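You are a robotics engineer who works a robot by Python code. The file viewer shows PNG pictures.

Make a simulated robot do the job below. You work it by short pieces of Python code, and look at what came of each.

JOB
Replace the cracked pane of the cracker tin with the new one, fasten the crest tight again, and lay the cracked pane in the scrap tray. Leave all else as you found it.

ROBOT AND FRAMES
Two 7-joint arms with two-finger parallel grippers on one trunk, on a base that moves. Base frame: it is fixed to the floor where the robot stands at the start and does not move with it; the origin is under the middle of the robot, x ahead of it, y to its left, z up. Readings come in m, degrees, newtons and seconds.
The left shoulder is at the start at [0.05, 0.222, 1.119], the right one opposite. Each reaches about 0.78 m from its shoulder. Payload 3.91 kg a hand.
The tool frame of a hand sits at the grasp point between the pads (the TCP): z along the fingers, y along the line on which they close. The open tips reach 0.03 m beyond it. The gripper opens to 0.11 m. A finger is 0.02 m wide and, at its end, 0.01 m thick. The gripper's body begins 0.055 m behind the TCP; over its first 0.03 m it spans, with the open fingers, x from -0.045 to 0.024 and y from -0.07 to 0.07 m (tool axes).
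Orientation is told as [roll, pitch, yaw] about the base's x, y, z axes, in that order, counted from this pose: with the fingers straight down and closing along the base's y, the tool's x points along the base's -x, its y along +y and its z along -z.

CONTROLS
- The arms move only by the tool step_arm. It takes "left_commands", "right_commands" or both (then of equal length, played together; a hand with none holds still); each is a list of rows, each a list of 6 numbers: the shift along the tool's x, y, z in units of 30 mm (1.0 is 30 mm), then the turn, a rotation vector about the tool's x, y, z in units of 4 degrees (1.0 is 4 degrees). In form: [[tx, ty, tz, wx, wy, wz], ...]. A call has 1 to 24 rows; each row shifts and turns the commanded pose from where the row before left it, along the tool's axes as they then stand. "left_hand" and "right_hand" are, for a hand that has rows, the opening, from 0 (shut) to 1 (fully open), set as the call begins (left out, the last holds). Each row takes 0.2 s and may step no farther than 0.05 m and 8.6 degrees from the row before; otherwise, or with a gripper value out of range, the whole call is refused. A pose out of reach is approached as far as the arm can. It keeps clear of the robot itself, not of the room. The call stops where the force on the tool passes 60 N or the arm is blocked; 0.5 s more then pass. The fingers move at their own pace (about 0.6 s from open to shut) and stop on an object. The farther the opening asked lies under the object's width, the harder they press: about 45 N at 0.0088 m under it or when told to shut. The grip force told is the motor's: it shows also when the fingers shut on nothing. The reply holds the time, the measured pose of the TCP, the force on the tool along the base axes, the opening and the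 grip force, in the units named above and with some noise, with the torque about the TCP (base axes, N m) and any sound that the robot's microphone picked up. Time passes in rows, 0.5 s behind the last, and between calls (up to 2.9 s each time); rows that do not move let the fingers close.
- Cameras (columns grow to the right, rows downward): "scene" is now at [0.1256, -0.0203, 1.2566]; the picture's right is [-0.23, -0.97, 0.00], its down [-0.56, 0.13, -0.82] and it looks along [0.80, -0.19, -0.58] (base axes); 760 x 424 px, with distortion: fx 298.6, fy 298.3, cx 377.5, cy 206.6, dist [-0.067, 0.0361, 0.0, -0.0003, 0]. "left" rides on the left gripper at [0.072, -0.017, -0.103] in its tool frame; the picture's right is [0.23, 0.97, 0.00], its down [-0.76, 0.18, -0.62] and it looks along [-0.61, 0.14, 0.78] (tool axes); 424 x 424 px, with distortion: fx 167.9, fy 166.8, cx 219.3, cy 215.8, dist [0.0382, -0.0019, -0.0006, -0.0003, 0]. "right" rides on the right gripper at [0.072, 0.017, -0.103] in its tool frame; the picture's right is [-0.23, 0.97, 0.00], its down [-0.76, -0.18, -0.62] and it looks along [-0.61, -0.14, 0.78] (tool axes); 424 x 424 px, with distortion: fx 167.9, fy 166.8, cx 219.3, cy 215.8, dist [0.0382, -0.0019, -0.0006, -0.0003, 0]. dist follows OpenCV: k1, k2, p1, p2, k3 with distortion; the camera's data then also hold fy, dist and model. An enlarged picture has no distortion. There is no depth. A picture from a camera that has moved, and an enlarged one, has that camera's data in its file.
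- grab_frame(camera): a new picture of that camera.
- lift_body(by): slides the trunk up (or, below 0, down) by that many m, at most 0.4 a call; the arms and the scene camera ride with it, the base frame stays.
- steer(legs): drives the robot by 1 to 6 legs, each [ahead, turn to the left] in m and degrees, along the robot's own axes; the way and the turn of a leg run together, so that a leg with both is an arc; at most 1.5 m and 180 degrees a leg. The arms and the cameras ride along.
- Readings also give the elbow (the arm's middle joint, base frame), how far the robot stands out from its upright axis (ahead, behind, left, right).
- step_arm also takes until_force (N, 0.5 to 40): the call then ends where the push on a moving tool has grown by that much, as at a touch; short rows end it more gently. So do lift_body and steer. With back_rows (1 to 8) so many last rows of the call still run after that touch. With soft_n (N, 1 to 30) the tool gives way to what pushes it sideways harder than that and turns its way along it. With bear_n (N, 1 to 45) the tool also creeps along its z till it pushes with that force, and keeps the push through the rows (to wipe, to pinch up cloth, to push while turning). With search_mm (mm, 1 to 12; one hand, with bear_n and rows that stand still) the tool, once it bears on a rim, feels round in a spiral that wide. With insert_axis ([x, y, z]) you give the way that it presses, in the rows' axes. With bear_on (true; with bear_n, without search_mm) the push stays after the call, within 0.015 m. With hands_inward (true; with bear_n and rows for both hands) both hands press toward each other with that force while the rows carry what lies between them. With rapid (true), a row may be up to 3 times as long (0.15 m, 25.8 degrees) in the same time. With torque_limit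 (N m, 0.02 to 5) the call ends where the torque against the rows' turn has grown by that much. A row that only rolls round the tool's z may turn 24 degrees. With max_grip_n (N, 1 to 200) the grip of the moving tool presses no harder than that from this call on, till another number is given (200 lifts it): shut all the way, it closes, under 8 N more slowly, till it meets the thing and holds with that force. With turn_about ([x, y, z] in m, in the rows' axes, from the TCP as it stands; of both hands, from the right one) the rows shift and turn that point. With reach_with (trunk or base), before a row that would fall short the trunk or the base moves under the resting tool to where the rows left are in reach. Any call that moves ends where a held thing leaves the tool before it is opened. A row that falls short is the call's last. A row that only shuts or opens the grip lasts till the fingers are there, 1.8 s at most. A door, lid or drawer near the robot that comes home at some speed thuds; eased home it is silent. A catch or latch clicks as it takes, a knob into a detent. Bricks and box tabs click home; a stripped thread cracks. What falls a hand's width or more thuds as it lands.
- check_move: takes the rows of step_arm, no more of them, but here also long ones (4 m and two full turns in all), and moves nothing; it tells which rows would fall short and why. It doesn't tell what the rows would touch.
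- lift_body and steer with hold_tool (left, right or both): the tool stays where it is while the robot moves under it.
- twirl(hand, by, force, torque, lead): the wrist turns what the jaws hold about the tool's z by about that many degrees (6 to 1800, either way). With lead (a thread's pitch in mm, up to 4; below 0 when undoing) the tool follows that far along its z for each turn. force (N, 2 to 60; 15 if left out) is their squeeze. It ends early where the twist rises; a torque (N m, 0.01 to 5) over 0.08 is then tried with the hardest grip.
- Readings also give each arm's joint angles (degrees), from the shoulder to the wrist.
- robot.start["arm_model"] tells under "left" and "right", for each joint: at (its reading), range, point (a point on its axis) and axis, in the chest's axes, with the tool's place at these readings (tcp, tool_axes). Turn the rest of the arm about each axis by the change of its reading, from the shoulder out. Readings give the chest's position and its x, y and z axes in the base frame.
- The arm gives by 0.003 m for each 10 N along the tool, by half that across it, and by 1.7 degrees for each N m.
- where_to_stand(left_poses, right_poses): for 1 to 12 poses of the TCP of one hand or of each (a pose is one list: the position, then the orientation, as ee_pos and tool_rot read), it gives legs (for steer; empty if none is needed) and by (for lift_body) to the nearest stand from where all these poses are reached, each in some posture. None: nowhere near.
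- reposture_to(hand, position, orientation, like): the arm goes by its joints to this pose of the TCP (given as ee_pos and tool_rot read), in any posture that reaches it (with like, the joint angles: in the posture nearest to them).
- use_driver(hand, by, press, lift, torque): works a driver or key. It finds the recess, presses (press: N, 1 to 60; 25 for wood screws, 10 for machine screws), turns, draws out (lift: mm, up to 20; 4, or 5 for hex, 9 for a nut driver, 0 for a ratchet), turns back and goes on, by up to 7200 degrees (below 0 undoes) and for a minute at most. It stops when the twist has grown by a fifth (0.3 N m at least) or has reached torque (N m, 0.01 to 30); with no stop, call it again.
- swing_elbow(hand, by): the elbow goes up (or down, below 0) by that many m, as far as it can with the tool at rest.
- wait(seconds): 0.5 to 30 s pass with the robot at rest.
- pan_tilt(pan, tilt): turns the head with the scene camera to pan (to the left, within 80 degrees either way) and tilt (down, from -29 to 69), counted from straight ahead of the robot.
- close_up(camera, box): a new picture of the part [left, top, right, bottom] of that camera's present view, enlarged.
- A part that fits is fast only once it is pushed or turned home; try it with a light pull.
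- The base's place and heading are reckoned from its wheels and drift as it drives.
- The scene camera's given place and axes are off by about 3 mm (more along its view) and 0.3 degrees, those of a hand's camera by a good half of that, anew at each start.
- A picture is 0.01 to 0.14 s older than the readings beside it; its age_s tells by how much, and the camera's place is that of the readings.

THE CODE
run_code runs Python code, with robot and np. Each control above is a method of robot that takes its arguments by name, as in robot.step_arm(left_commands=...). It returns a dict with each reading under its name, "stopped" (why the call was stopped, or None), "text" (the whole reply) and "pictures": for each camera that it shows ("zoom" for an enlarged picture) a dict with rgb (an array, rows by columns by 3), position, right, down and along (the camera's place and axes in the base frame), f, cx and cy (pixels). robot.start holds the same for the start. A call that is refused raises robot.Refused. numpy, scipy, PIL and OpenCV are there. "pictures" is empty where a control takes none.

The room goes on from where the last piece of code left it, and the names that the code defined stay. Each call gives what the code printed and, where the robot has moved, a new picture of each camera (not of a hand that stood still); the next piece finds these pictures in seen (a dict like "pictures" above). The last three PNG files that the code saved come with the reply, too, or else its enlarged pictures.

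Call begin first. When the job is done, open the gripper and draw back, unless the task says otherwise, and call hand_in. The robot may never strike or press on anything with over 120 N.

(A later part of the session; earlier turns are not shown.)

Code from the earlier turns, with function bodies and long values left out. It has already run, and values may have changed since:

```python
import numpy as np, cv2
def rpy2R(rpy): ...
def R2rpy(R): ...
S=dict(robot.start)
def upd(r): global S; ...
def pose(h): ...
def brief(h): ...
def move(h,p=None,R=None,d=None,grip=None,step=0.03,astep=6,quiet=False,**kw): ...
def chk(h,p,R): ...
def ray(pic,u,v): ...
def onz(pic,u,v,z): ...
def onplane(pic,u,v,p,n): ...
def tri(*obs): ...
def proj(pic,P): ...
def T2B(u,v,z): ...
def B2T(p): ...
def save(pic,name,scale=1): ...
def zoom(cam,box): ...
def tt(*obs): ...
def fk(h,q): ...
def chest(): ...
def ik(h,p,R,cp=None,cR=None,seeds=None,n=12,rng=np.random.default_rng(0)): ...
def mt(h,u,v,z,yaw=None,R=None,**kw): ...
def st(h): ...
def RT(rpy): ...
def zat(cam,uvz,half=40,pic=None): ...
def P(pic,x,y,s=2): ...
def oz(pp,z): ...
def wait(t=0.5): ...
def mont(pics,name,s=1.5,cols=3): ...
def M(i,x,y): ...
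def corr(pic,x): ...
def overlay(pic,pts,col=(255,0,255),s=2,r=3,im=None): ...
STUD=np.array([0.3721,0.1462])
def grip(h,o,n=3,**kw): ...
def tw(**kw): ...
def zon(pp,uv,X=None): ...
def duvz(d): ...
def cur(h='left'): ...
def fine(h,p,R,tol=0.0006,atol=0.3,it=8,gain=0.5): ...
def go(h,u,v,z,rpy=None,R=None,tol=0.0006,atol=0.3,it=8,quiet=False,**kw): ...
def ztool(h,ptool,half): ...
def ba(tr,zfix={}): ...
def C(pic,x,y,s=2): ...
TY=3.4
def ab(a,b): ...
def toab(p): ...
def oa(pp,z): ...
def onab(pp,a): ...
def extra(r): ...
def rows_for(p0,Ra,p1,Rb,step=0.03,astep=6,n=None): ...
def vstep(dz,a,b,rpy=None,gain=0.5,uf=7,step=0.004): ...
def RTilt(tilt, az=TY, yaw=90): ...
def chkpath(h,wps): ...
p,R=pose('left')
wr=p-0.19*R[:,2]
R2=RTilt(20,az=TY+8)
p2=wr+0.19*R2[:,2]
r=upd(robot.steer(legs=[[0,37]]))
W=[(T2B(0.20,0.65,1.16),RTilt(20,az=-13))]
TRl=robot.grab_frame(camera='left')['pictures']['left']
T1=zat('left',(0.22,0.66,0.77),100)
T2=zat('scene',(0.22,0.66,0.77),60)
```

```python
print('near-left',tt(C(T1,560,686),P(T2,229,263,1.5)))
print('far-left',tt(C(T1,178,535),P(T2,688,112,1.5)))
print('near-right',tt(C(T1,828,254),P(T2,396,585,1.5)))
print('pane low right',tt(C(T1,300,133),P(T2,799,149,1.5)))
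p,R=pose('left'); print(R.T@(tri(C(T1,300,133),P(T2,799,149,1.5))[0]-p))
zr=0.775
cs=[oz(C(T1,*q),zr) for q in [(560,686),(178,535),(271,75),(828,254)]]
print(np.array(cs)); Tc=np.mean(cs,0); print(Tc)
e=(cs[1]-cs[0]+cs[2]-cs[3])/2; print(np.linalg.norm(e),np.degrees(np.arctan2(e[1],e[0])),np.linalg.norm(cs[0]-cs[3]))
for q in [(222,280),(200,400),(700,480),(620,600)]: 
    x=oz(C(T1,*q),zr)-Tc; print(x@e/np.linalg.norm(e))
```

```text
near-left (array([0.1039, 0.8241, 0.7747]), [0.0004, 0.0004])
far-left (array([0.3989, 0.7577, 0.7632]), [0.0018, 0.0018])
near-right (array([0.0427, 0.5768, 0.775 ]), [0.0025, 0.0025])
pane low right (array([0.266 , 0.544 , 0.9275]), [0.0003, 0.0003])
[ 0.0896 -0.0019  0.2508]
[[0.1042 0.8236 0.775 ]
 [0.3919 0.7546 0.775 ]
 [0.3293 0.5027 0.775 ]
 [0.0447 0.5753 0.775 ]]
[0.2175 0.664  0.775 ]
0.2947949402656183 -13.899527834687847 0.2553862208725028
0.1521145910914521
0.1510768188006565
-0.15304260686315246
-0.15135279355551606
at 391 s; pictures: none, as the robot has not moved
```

```python
AZ=-13.9; Tc2=np.array([0.2175,0.664]); e2=np.array([np.cos(np.radians(AZ)),np.sin(np.radians(AZ))])
def tray(s,z,l=0): return T2B(*(Tc2+s*e2+l*np.array([-e2[1],e2[0]])),z)
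def totray(p):
    q=B2T(p); d=q[:2]-Tc2; return np.array([d@e2,d@np.array([-e2[1],e2[0]]),q[2]])
def lay(tilt,s,z,L=0.251):
    R=RTilt(tilt,az=AZ); return tray(s,z)-L*R[:,2],R
r=upd(robot.lift_body(by=-0.09)); print(r['stopped']); wait(); st('left'); st('right')
W=[lay(20,0.12,0.82),lay(45,0.125,0.81),lay(68,0.13,0.80),lay(74,0.135,0.76)]
ok=chkpath('left',W)
```

```text
None
left uvz [0.1999 0.6481 1.0723] rpyT [-20.2  -0.3  77.4] F [ 0.7  0.2 -3. ] T [-0.01  0.13 -0.01] gap 0.0027 grip 35.4 q [125.1, 77.3, -114.8, 76.3, -79.9, 81.6, -105.8] elb [-0.14  0.63  1.2 ] stop None
right uvz [ 0.0434 -0.2386  1.0702] rpyT [-0.1  0.   1. ] F [ 0.3  0.8 -0.7] T [-0.04  0.    0.01] gap 0.1098 grip 0.0 q [37.4, 84.6, -11.0, 126.3, -77.2, 113.8, -138.7] elb [-0.17 -0.4   1.14] stop None
every row is in reach
at 393 s; pictures: scene, right, left
```

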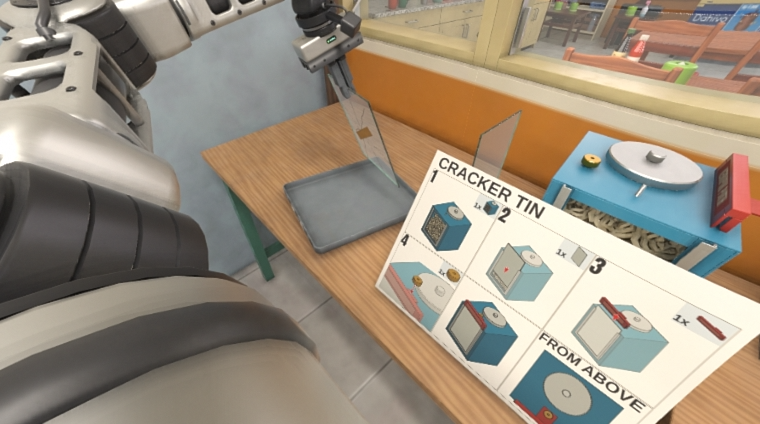

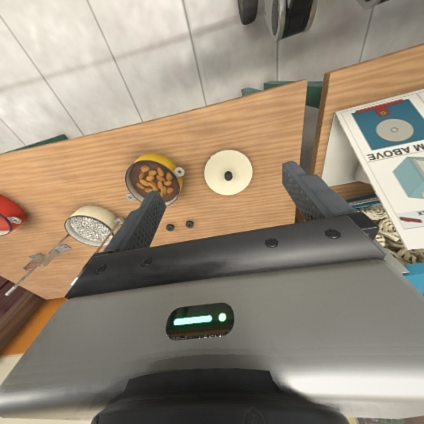

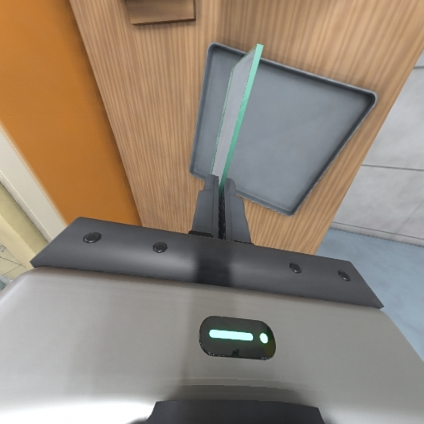

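```python
grip('left',0.0,n=2,max_grip_n=50); st('left')
for w in [lay(20,0.12,0.81),lay(38,0.125,0.80),lay(55,0.13,0.785)]:
    r=move('left',*w,step=0.012,astep=2.5,quiet=True); 
    assert not r['stopped']
wait(1); st('left'); print(S['left_mean force'])
T1=ztool('left',[0.0,0,0.15],100); save(T1,'a1.png',2)
T2=zat('scene',(0.2,0.66,0.80),70); save(T2,'a2.png',1.5)
```

```text
left uvz [0.2019 0.6478 1.0745] rpyT [-20.1  -0.3  77.4] F [ 0.3 -1.1 -3. ] T [0.03 0.13 0.  ] gap 0.0027 grip 35.7 q [125.1, 77.1, -114.7, 76.0, -79.8, 81.7, -105.8] elb [-0.14  0.63  1.2 ] stop None
left uvz [0.1431 0.6828 0.9298] rpyT [-55.3  -0.1  76.2] F [-0.5 -0.  -3.7] T [ 0.08  0.32 -0.03] gap 0.0027 grip 35.1 q [117.6, 106.4, -130.4, 88.9, -51.5, 33.2, -148.3] elb [-0.27  0.63  1.11] stop None
[0.05, -0.16, -3.23]
at 401 s; pictures: scene, left, a1.png, a2.png
```

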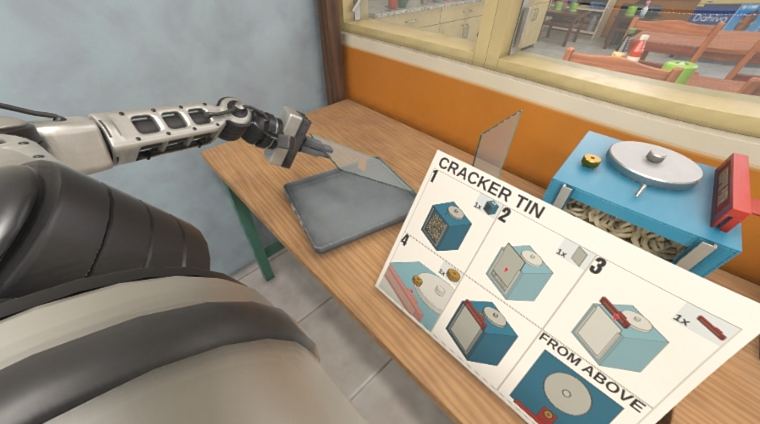

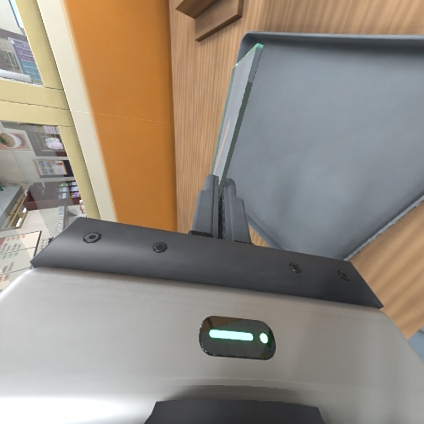

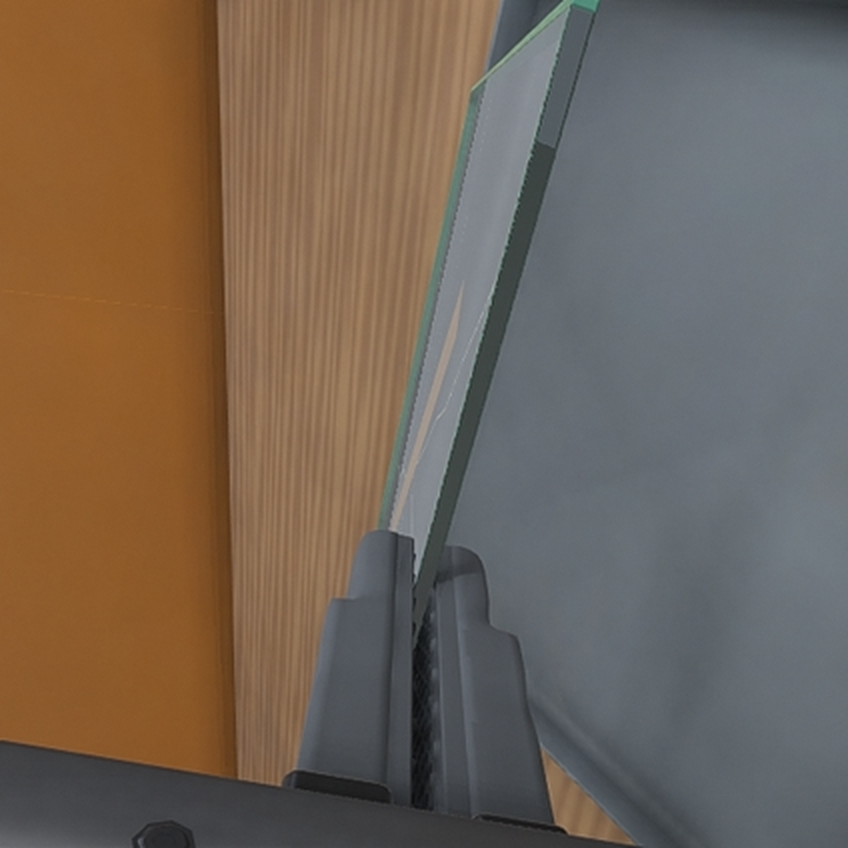

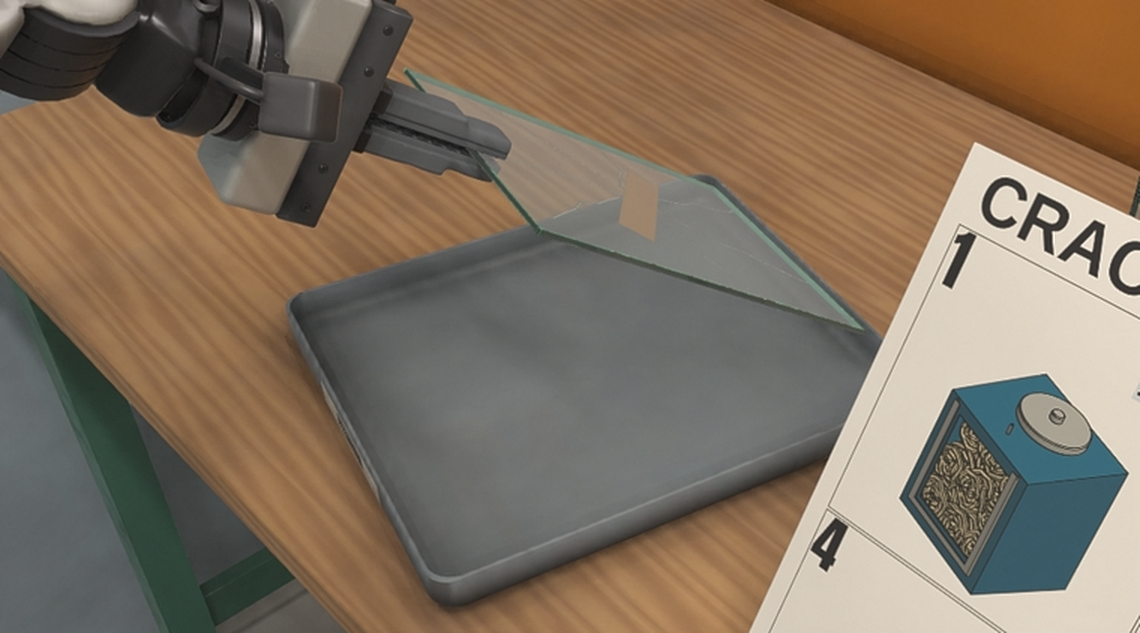

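```python
print('edge',totray(tri(C(T1,473,92),P(T2,864,329,1.5))[0]))
W=[lay(64,0.13,0.78),lay(72,0.132,0.775),lay(72,0.132,0.758)]
if chkpath('left',W):
    for w in W[:2]:
        r=move('left',*w,step=0.008,astep=2,quiet=True); assert not r['stopped']
    wait(1); st('left')
    for i in range(8):
        r=move('left',d=[0,0,-0.003],step=0.003,quiet=True); wait(1)
        p,R=pose('left'); print(totray(p+0.251*R[:,2]),S['left_mean force'],S['left_wrist_torque'])
        if S['left_mean force'][2]>-2.5: break
T2=zat('scene',(0.2,0.66,0.80),70); save(T2,'a2.png',1.5)
```

```text
edge [ 0.133  -0.0863  0.7872]
every row is in reach
left uvz [0.1146 0.6891 0.8536] rpyT [-72.   -0.2  75.8] F [-0.3 -0.  -3.5] T [0.09 0.38 0.02] gap 0.0027 grip 35.3 q [157.7, 136.8, -143.9, 76.0, -61.0, 51.3, -172.8] elb [-0.28  0.55  0.95] stop None
[ 0.1323 -0.0012  0.7725] [0.1, 0.15, -3.04] [0.2, 0.35, 0.01]
[ 0.1336 -0.0018  0.7708] [-0.09, -0.31, -3.26] [0.23, 0.29, 0.0]
[0.1327 0.0004 0.7673] [-0.04, 0.24, -3.48] [0.29, 0.34, -0.02]
[ 0.1331 -0.0018  0.7642] [-0.12, 0.09, -2.76] [0.24, 0.34, -0.01]
[ 0.1335 -0.0002  0.7621] [0.0, -0.41, -3.16] [0.24, 0.34, 0.02]
[ 0.1338 -0.0016  0.7586] [0.29, -0.02, -3.51] [0.25, 0.35, 0.02]
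[ 0.1332 -0.0003  0.7563] [0.01, 0.19, -3.14] [0.23, 0.31, 0.02]
[ 0.1346 -0.0003  0.7525] [-0.01, -0.04, -3.21] [0.24, 0.32, -0.02]
at 420 s; pictures: scene, left, a2.png
```

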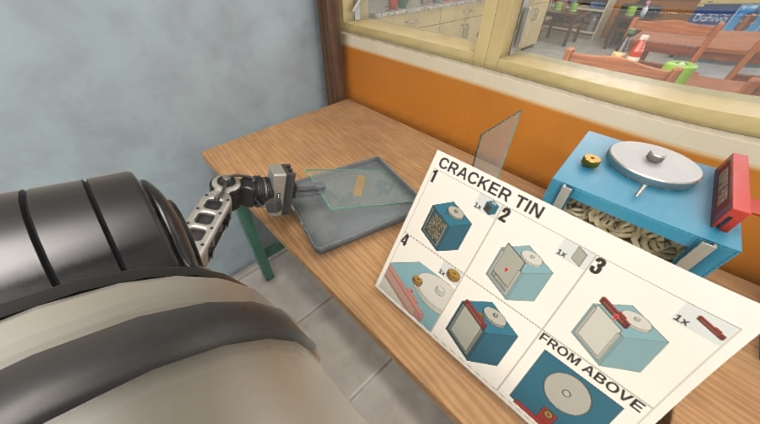

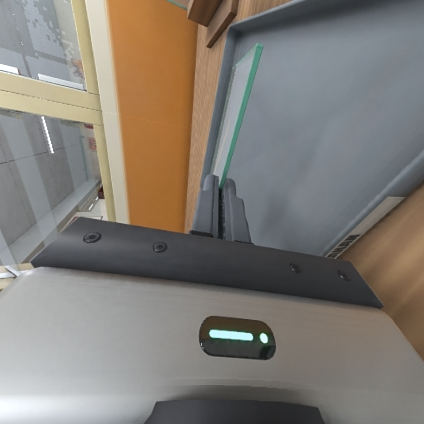

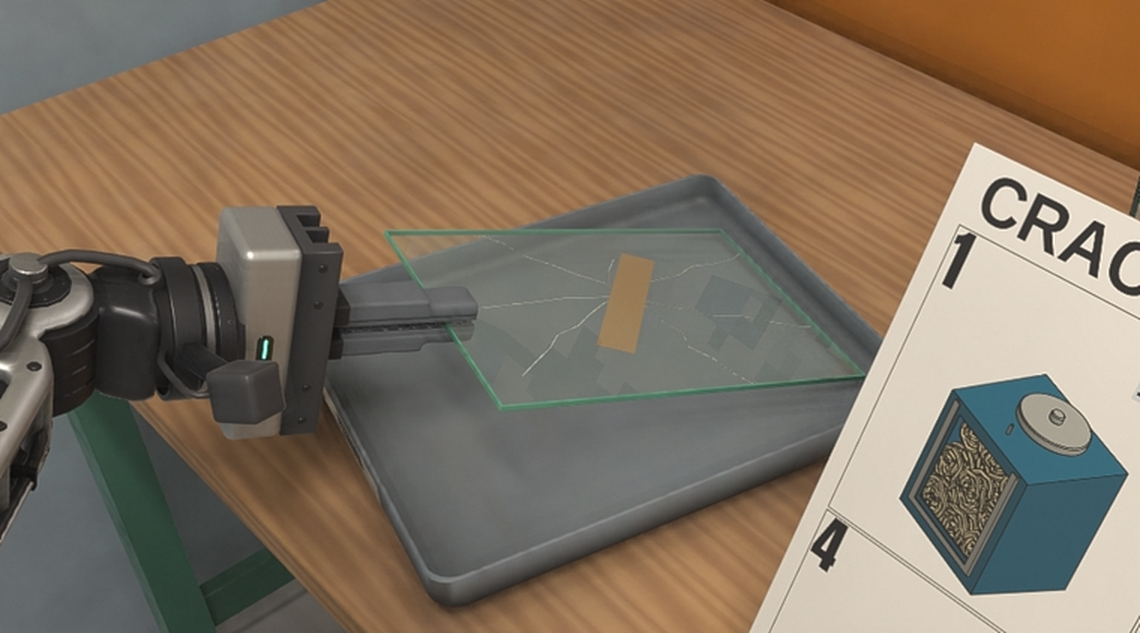

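```python
for i in range(5):
    r=move('left',d=[0,0,-0.002],step=0.003,quiet=True); wait(1)
    p,R=pose('left'); Tq=np.linalg.norm(S['left_wrist_torque']); print(totray(p+0.251*R[:,2]),S['left_mean force'],Tq)
    if Tq<0.25: break
st('left')
```

```text
[ 0.1339 -0.0007  0.7523] [0.15, -0.16, -3.35] 0.4106093033529562
[ 0.1326 -0.0024  0.7488] [0.0, 0.07, -3.13] 0.3722902093797257
[0.1341 0.0003 0.7462] [-0.22, 0.14, -1.83] 0.15811388300841897
left uvz [0.1162 0.6895 0.8242] rpyT [-71.9   0.2  76.1] F [ 0.2  0.4 -2.2] T [ 0.12  0.1  -0.03] gap 0.0027 grip 34.9 q [169.2, 146.6, -136.2, 71.2, -77.9, 62.1, -172.6] elb [-0.24  0.51  0.91] stop None
at 425 s; pictures: scene, left
```

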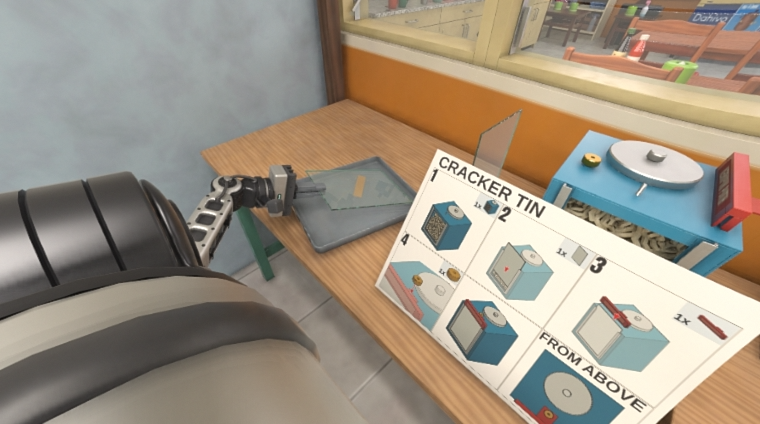

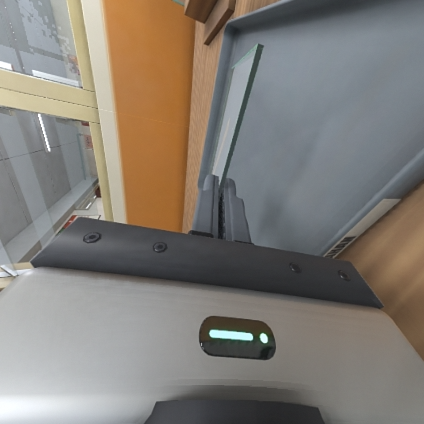

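```python
for g in [0.007,0.012,0.018,0.025,0.032,0.04,0.048]:
    grip('left',g/0.11,n=2)
wait(1); st('left'); print(S['left_mean force'])
T2=zat('scene',(0.2,0.66,0.80),70); save(T2,'a2.png',1.5)
T1=ztool('left',[0.0,0.01,0.03],70); save(T1,'a1.png',2)
```

```text
left uvz [0.1161 0.6903 0.8247] rpyT [-71.8   0.1  76. ] F [ 1.1 -0.5 -1.1] T [0.   0.02 0.03] gap 0.0483 grip 0.2 q [169.2, 146.4, -136.4, 71.2, -78.0, 62.1, -172.5] elb [-0.25  0.52  0.91] stop None
[0.06, -0.03, -1.44]
at 432 s; pictures: scene, left, a2.png, a1.png
```

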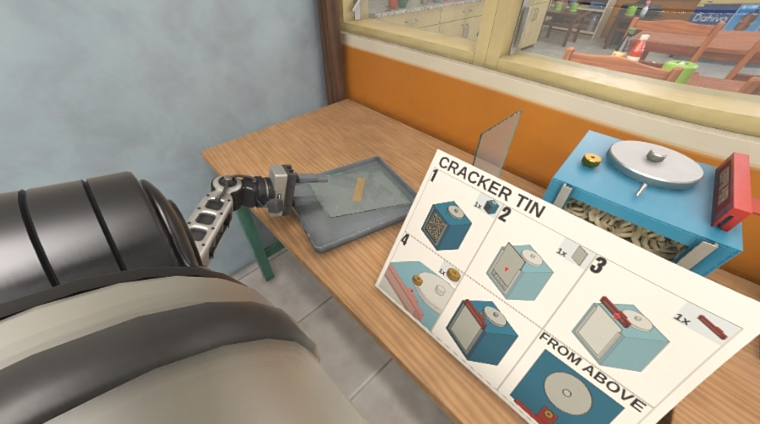

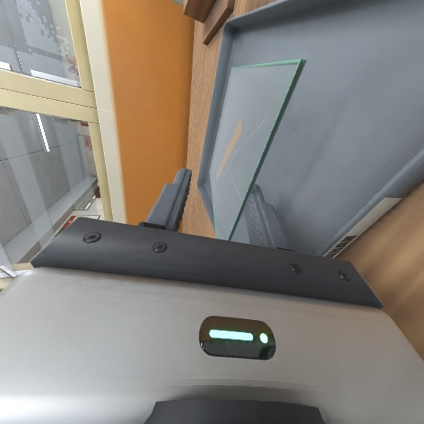

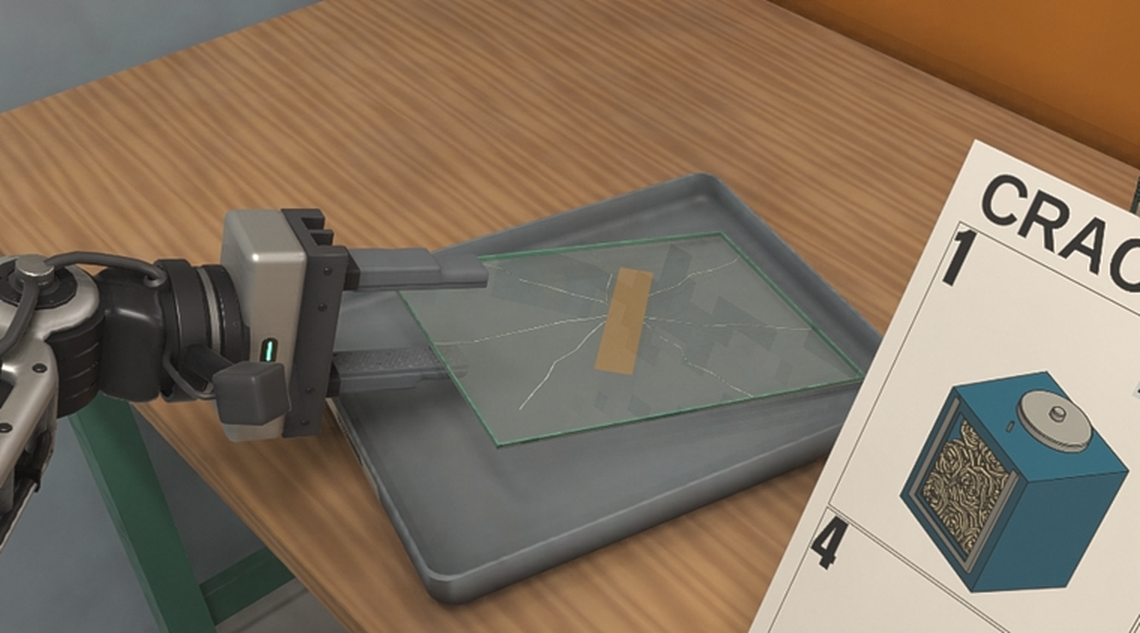

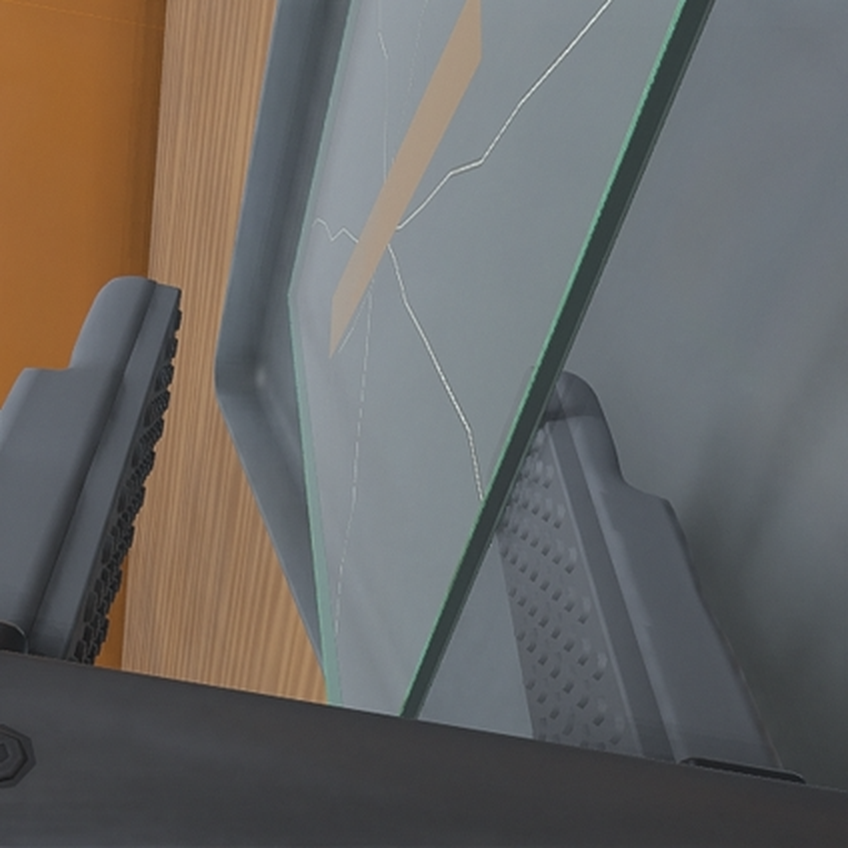

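```python
g=0.048
p,R=pose('left'); E=totray(p+R@np.array([0,g/2,0.012])); print(E)
s_far=E[0]+np.sqrt(0.24**2-(E[2]-0.75)**2); print(s_far)
def edge(tilt,ze,ds=0):
    R=RTilt(tilt,az=AZ); s=s_far-np.sqrt(0.24**2-(ze-0.75)**2)+ds
    return tray(s,ze)-R@np.array([0,g/2,0.012]),R
W=[edge(64,0.796),edge(56,0.788),edge(47,0.780),edge(47,0.776),edge(47,0.776,-0.018)]
if chkpath('left',W):
    for w in W[:3]:
        r=move('left',*w,step=0.005,astep=1.5,quiet=True,until_force=6); assert not r['stopped']
    wait(1); st('left'); print(S['left_mean force'])
    p,R=pose('left'); print(totray(p+R@np.array([0,g/2,0.012])),totray(p+R@np.array([0,g/2+0.0105,0.03])))
T2=zat('scene',(0.2,0.66,0.80),70); save(T2,'a2.png',1.5)
T1=ztool('left',[0.0,0.01,0.03],70); save(T1,'a1.png',2)
```

```text
[-0.1009  0.0011  0.7982]
0.13422970242782695
every row is in reach
left uvz [0.125  0.688  0.8049] rpyT [-47.2   0.   75.9] F [-1.3 -0.1 -1.6] T [-0.02  0.01 -0.02] gap 0.0483 grip 0.9 q [168.4, 137.3, -146.8, 77.0, -99.9, 61.9, -147.6] elb [-0.24  0.55  0.94] stop None
[-0.27, 0.17, -1.47]
[-0.1031  0.0011  0.7791] [-0.097   0.0011  0.7592]
at 438 s; pictures: scene, left, a2.png, a1.png
```

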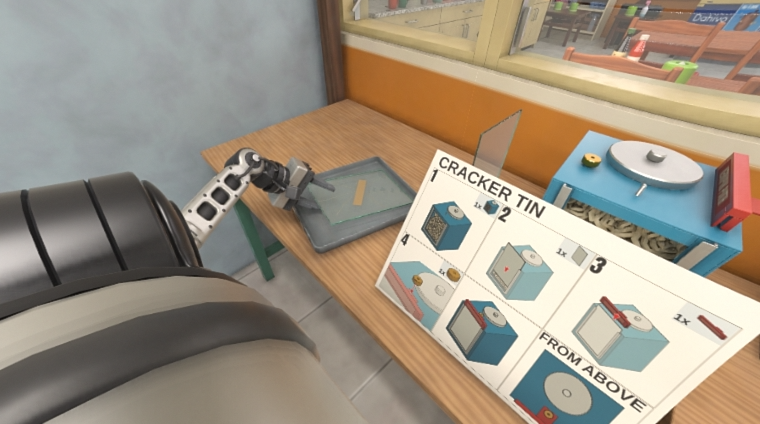

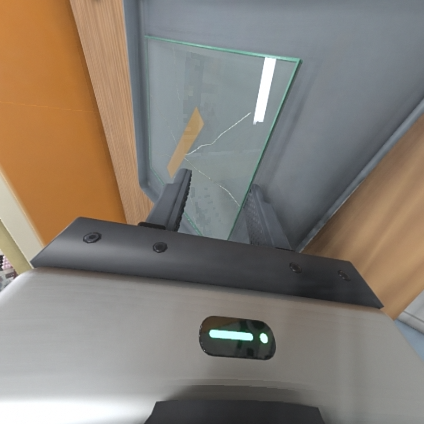

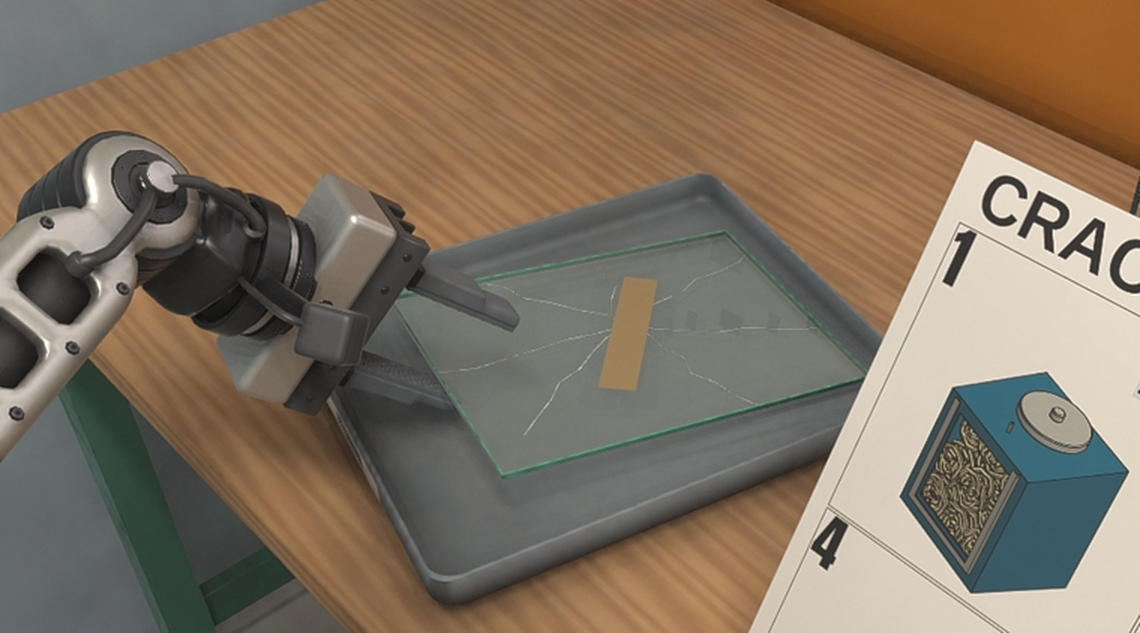

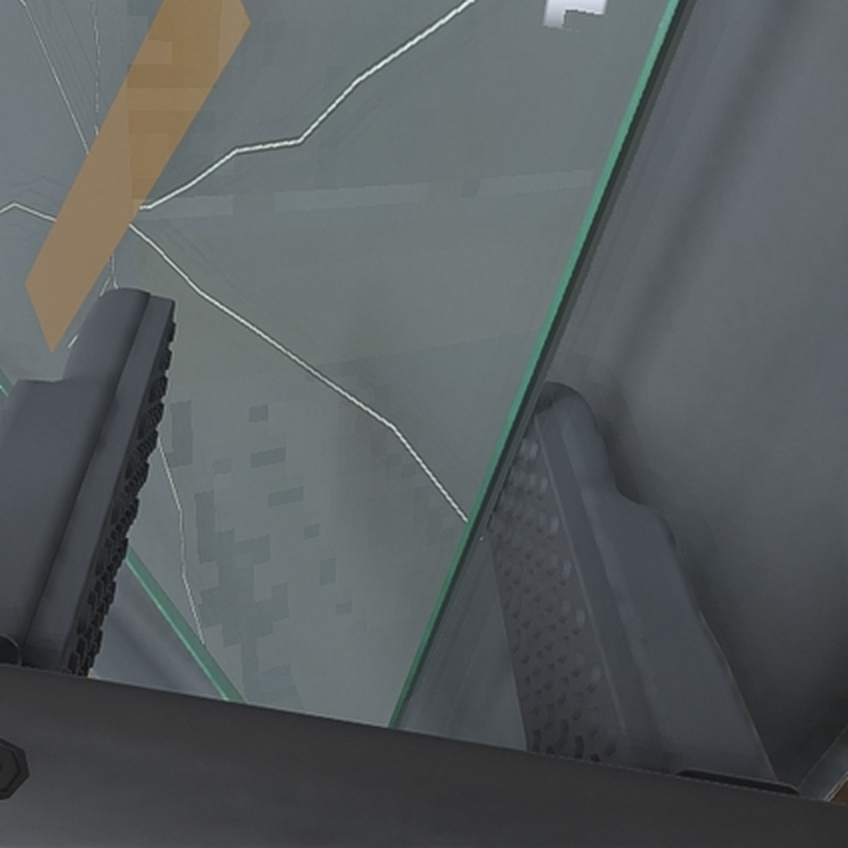

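```python
W=[edge(42,0.7755),edge(40,0.7755,-0.007),edge(38,0.776,-0.014),edge(38,0.776,-0.019)]
if chkpath('left',W):
    for w in W:
        r=move('left',*w,step=0.002,astep=1.5,quiet=True,until_force=5); wait(0.8)
        p,R=pose('left'); print(totray(p+R@np.array([0,g/2+0.0105,0.03])),S['left_mean force'],r['stopped'])
        if r['stopped']: break
T2=zat('scene',(0.2,0.66,0.80),70); save(T2,'a2.png',1.5)
T1=ztool('left',[0.0,0.01,0.03],70); save(T1,'a1.png',2)
```

```text
every row is in reach
[-0.1028 -0.0025  0.7584] [-0.36, 0.36, -1.46] None
[-0.1045 -0.003   0.7569] [-0.45, 0.25, -1.45] None
[-0.1172 -0.0003  0.7569] [-0.16, 0.36, 0.01] None
[-0.1207  0.0009  0.7544] [0.07, -0.09, -0.16] None
at 446 s; pictures: scene, left, a2.png, a1.png
```

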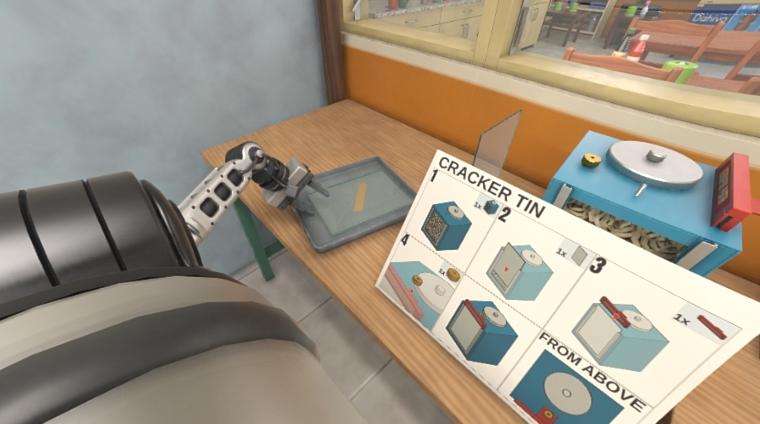

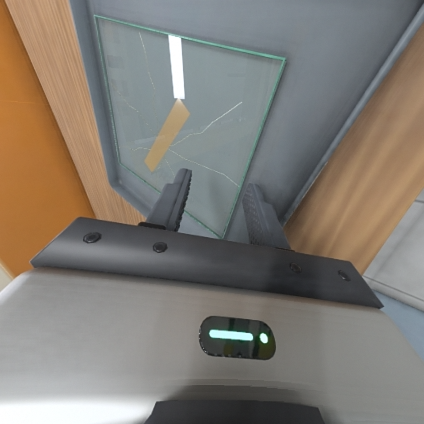

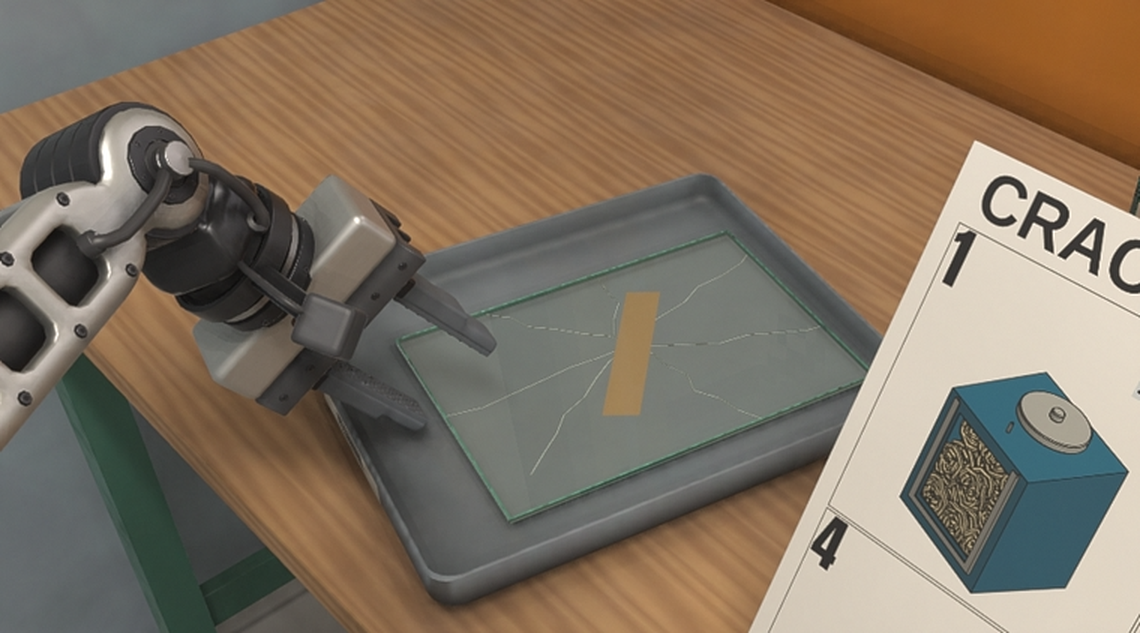

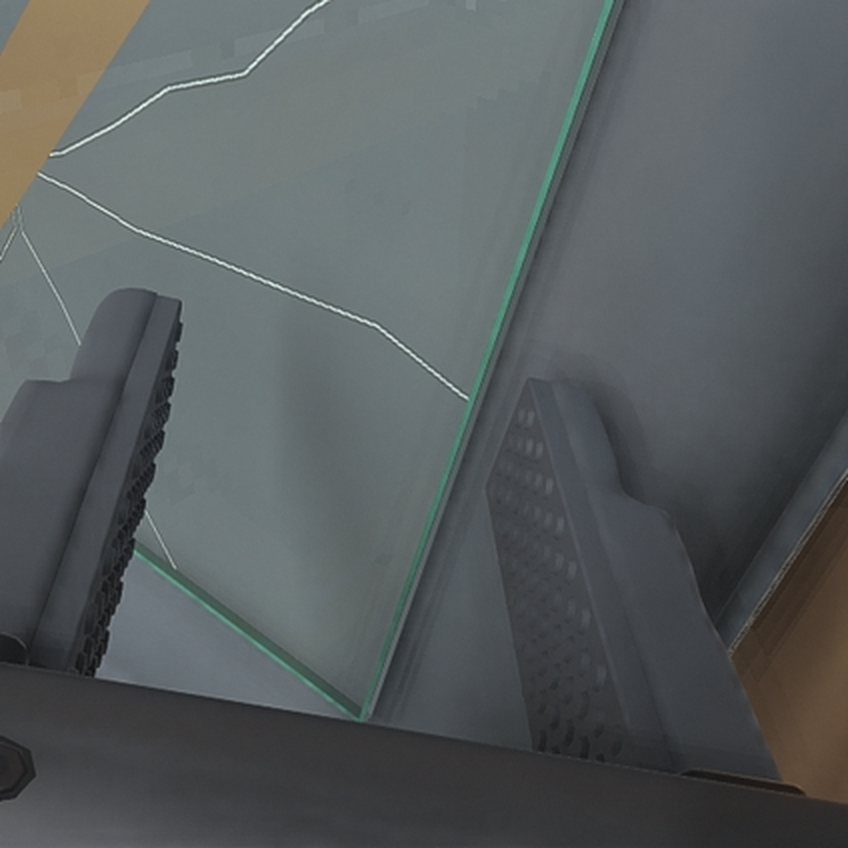

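```python
move('left',d=[0,0,0.07],step=0.01,quiet=True)
W=[(T2B(0.15,0.66,1.0),RTilt(10,az=0)),(T2B(0.13,0.60,1.08),RT([0,0,140]))]
if chkpath('left',W):
    for w in W: move('left',*w,quiet=True)
st('left')
r=upd(robot.lift_body(by=0.09)); print(r['stopped'],S['chest position'],S['trunk travel left (down, up)'])
upd(robot.swing_elbow(hand='left',by=1.27-S['left_elbow'][2])); st('left')
```

```text
every row is in reach
left uvz [0.1294 0.6015 1.0802] rpyT [ -0.2   0.2 140. ] F [-0.1  0.3  0.7] T [ 0.04  0.04 -0.03] gap 0.0483 grip 0.0 q [133.1, 77.3, -118.9, 88.9, -81.5, 103.1, -30.6] elb [-0.15  0.63  1.2 ] stop None
None [0.2356, -0.2227, 1.2418] [-0.482, 0.0]
left uvz [0.131  0.6004 1.1677] rpyT [ -0.2   0.2 140. ] F [ 0.6  0.4 -0.2] T [ 0.01  0.   -0.01] gap 0.0483 grip 0.1 q [117.8, 78.5, -101.2, 89.1, -84.8, 105.9, -30.3] elb [-0.15  0.63  1.27] stop None
at 454 s; pictures: scene, right, left
```

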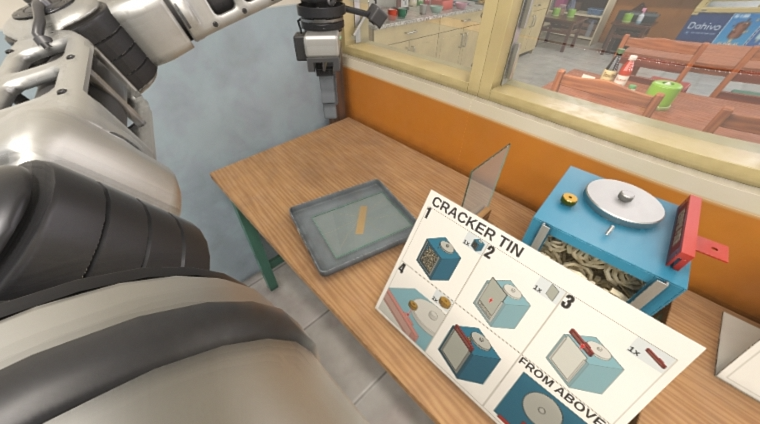

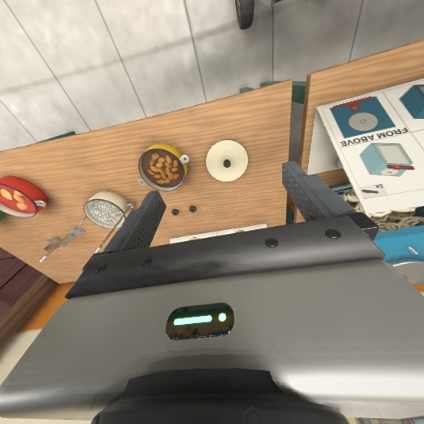

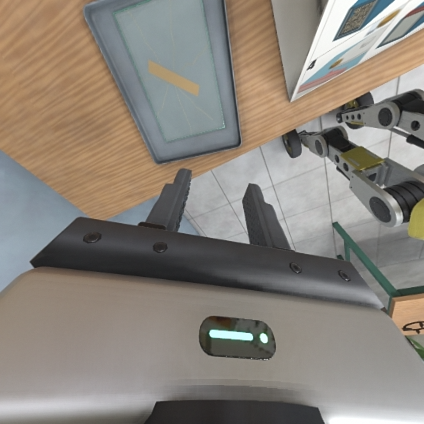

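```python
r=upd(robot.steer(legs=[[0,-45.5]])); print(r['stopped'],S['robot x, y, heading']); 
upd(robot.pan_tilt(pan=48,tilt=42)); wait(); st('left'); print(S['chest position'])
go('left',*ab(-0.003,-0.02),1.095,[0,0,90+TY],tol=0.001,grip=0.026/0.11)
PR2=zat('left',(*ab(-0.003,-0.09),1.0),36); save(PR2,'a1.png',2)
ST2=zat('left',(*STUD,1.0),36)
go('left',*ab(0.02,0.0),1.095,[0,0,180+TY],tol=0.002,quiet=True)
ST3=zat('left',(*STUD,1.0),36)
go('left',*ab(-0.003,0.02),1.095,[0,0,270+TY],tol=0.001)
PL2=zat('left',(*ab(-0.003,0.09),1.0),36); save(PL2,'a2.png',2)
ST4=zat('left',(*STUD,1.0),36)
mont([ST2,ST3,ST4],'a3.png',1)
```

```text
None [0.2359, -0.2196, -67.2]
left uvz [0.3594 0.1814 1.1676] rpyT [-0.2  0.2 94.4] F [0.1 1.  0. ] T [-0.   -0.02  0.02] gap 0.0483 grip 0.0 q [117.9, 78.6, -101.2, 89.1, -84.8, 106.0, -30.6] elb [0.19 0.39 1.27] stop None
[0.2354, -0.2227, 1.242]
left uvz [0.3245 0.1223 1.0954] rpyT [-0.1  0.1 93.4] F [-0.9 -0.1  0.3] T [-0.02 -0.01  0.04] gap 0.0261 grip 0.0 q [108.3, 75.4, -103.7, 99.1, -85.0, 93.2, -19.0] elb [0.19 0.38 1.27] stop None
left uvz [0.3218 0.1626 1.0949] rpyT [  0.1   0.1 -86.6] F [-0.4  0.2  0.4] T [0.01 0.03 0.04] gap 0.0261 grip 0.1 q [110.1, 82.5, -104.0, 102.1, -86.3, 95.4, 157.1] elb [0.18 0.41 1.26] stop None
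at 478 s; pictures: scene, right, left, a1.png, a2.png, a3.png
```

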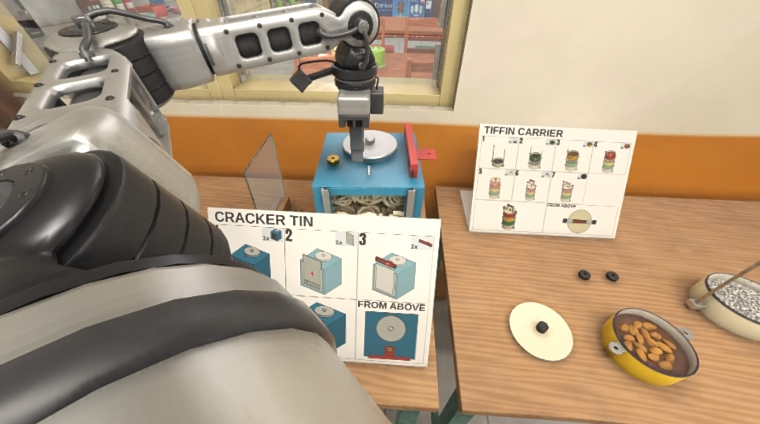

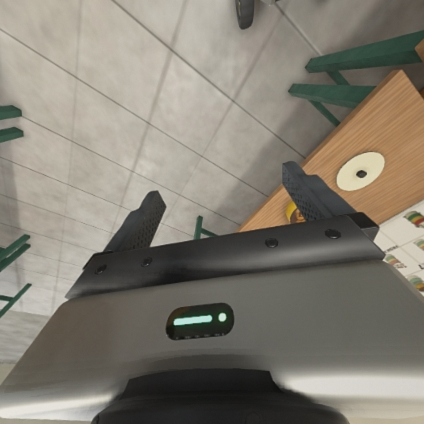

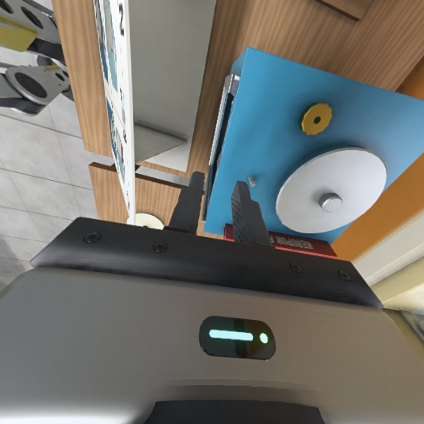

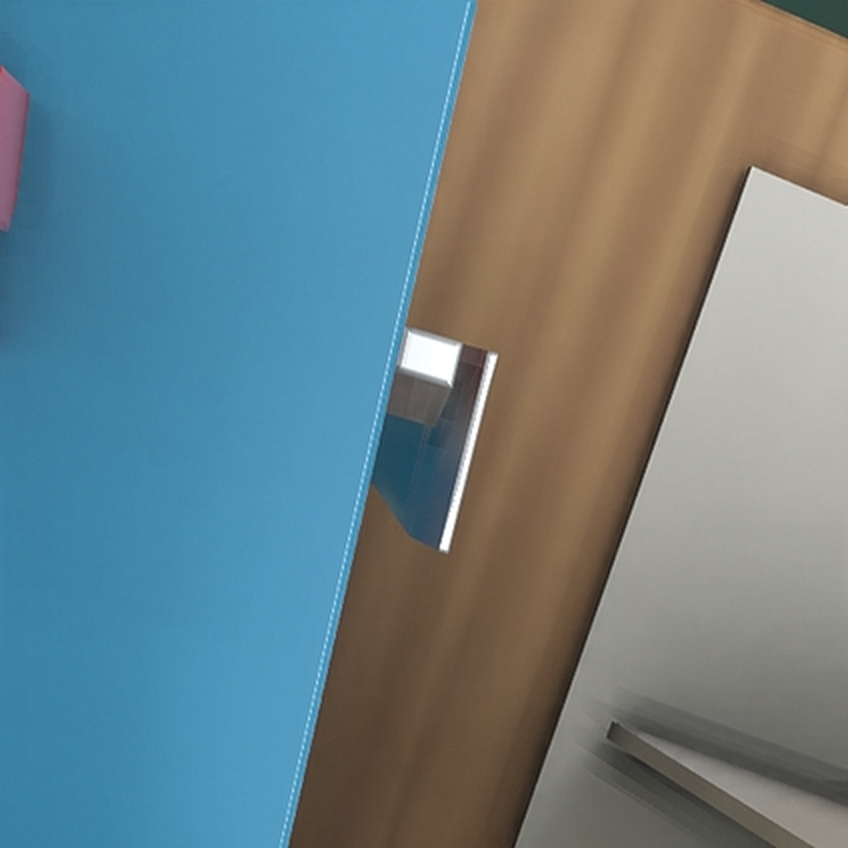

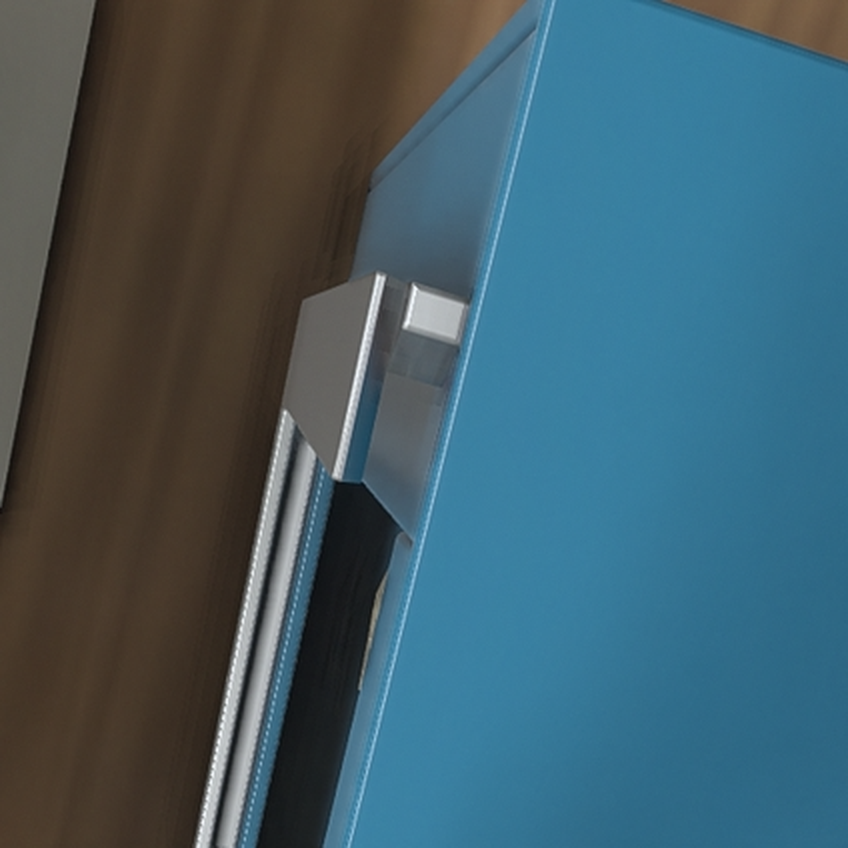

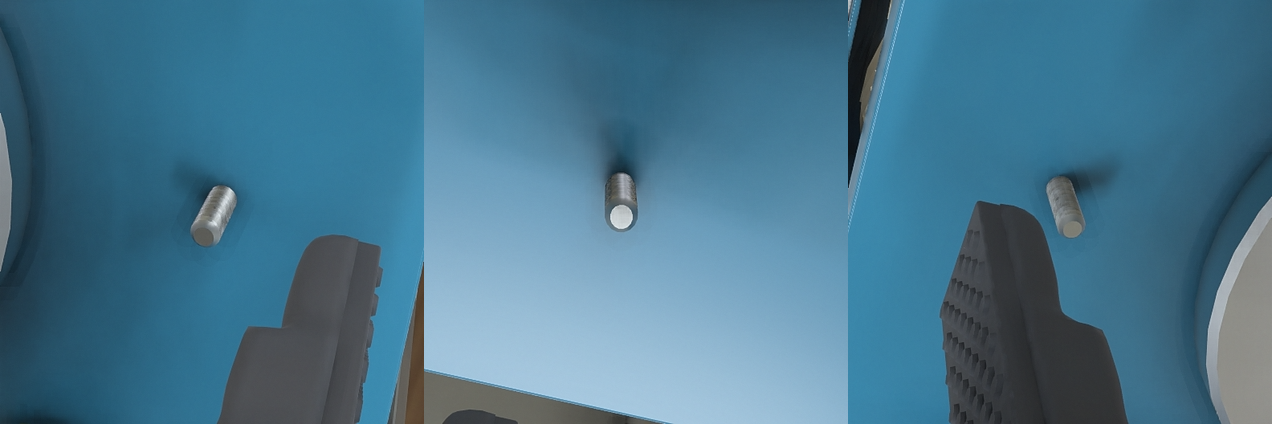

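```python
zr=0.988
print('rail R: block',[oa(C(PR2,*q),zr) for q in [(407,327),(462,343),(398,368),(453,387)]],'lip',[oa(C(PR2,*q),zr) for q in [(487,352),(497,354),(440,550),(448,552)]])
print('rail L: block',[oa(C(PL2,*q),zr) for q in [(470,298),(411,283),(460,345),(401,330)]],'lip',[oa(C(PL2,*q),zr) for q in [(386,273),(376,271),(343,481),(334,479)]])
obs=[C(ST2,203.5,237,1),C(ST3,622-424,217,1),C(ST4,1072-848,228.5,1)]
print('stud',tt(*obs),[oz(o,1.0106) for o in obs])
go('left',0.42,0.40,1.09,[0,0,180],tol=0.002)
NP1=zat('left',(0.45,0.42,0.99),110); save(NP1,'a1.png',2)
NP1a=zat('left',(0.54,0.42,0.99),40); NP1b=zat('left',(0.36,0.42,0.99),40)
mont([NP1a,NP1b],'a2.png',2,2)
```

```text
rail R: block [array([-0.0011, -0.0952,  0.988 ]), array([-0.0059, -0.0953,  0.988 ]), array([-0.0012, -0.0924,  0.988 ]), array([-0.0061, -0.0923,  0.988 ])] lip [array([-0.0082, -0.0952,  0.988 ]), array([-0.009 , -0.0953,  0.988 ]), array([-0.0084, -0.081 ,  0.988 ]), array([-0.0091, -0.0811,  0.988 ])]
rail L: block [array([0.0005, 0.0984, 0.988 ]), array([-0.0046,  0.0982,  0.988 ]), array([0.0006, 0.0953, 0.988 ]), array([-0.0045,  0.0951,  0.988 ])] lip [array([-0.0068,  0.0984,  0.988 ]), array([-0.0076,  0.0983,  0.988 ]), array([-0.0065,  0.0841,  0.988 ]), array([-0.0073,  0.084 ,  0.988 ])]
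stud (array([0.3721, 0.1482, 1.0111]), [0.001, 0.0008, 0.0008]) [array([0.3712, 0.1482, 1.0106]), array([0.3724, 0.1489, 1.0106]), array([0.373 , 0.1474, 1.0106])]
left uvz [0.4215 0.3996 1.0899] rpyT [  -0.2    0.1 -179.9] F [ 0.6 -0.4 -0.3] T [-0.01  0.02 -0.03] gap 0.0261 grip 0.0 q [106.5, 94.2, -96.5, 65.6, -95.4, 98.5, 15.4] elb [0.14 0.45 1.24] stop None
at 482 s; pictures: scene, left, a1.png, a2.png
```

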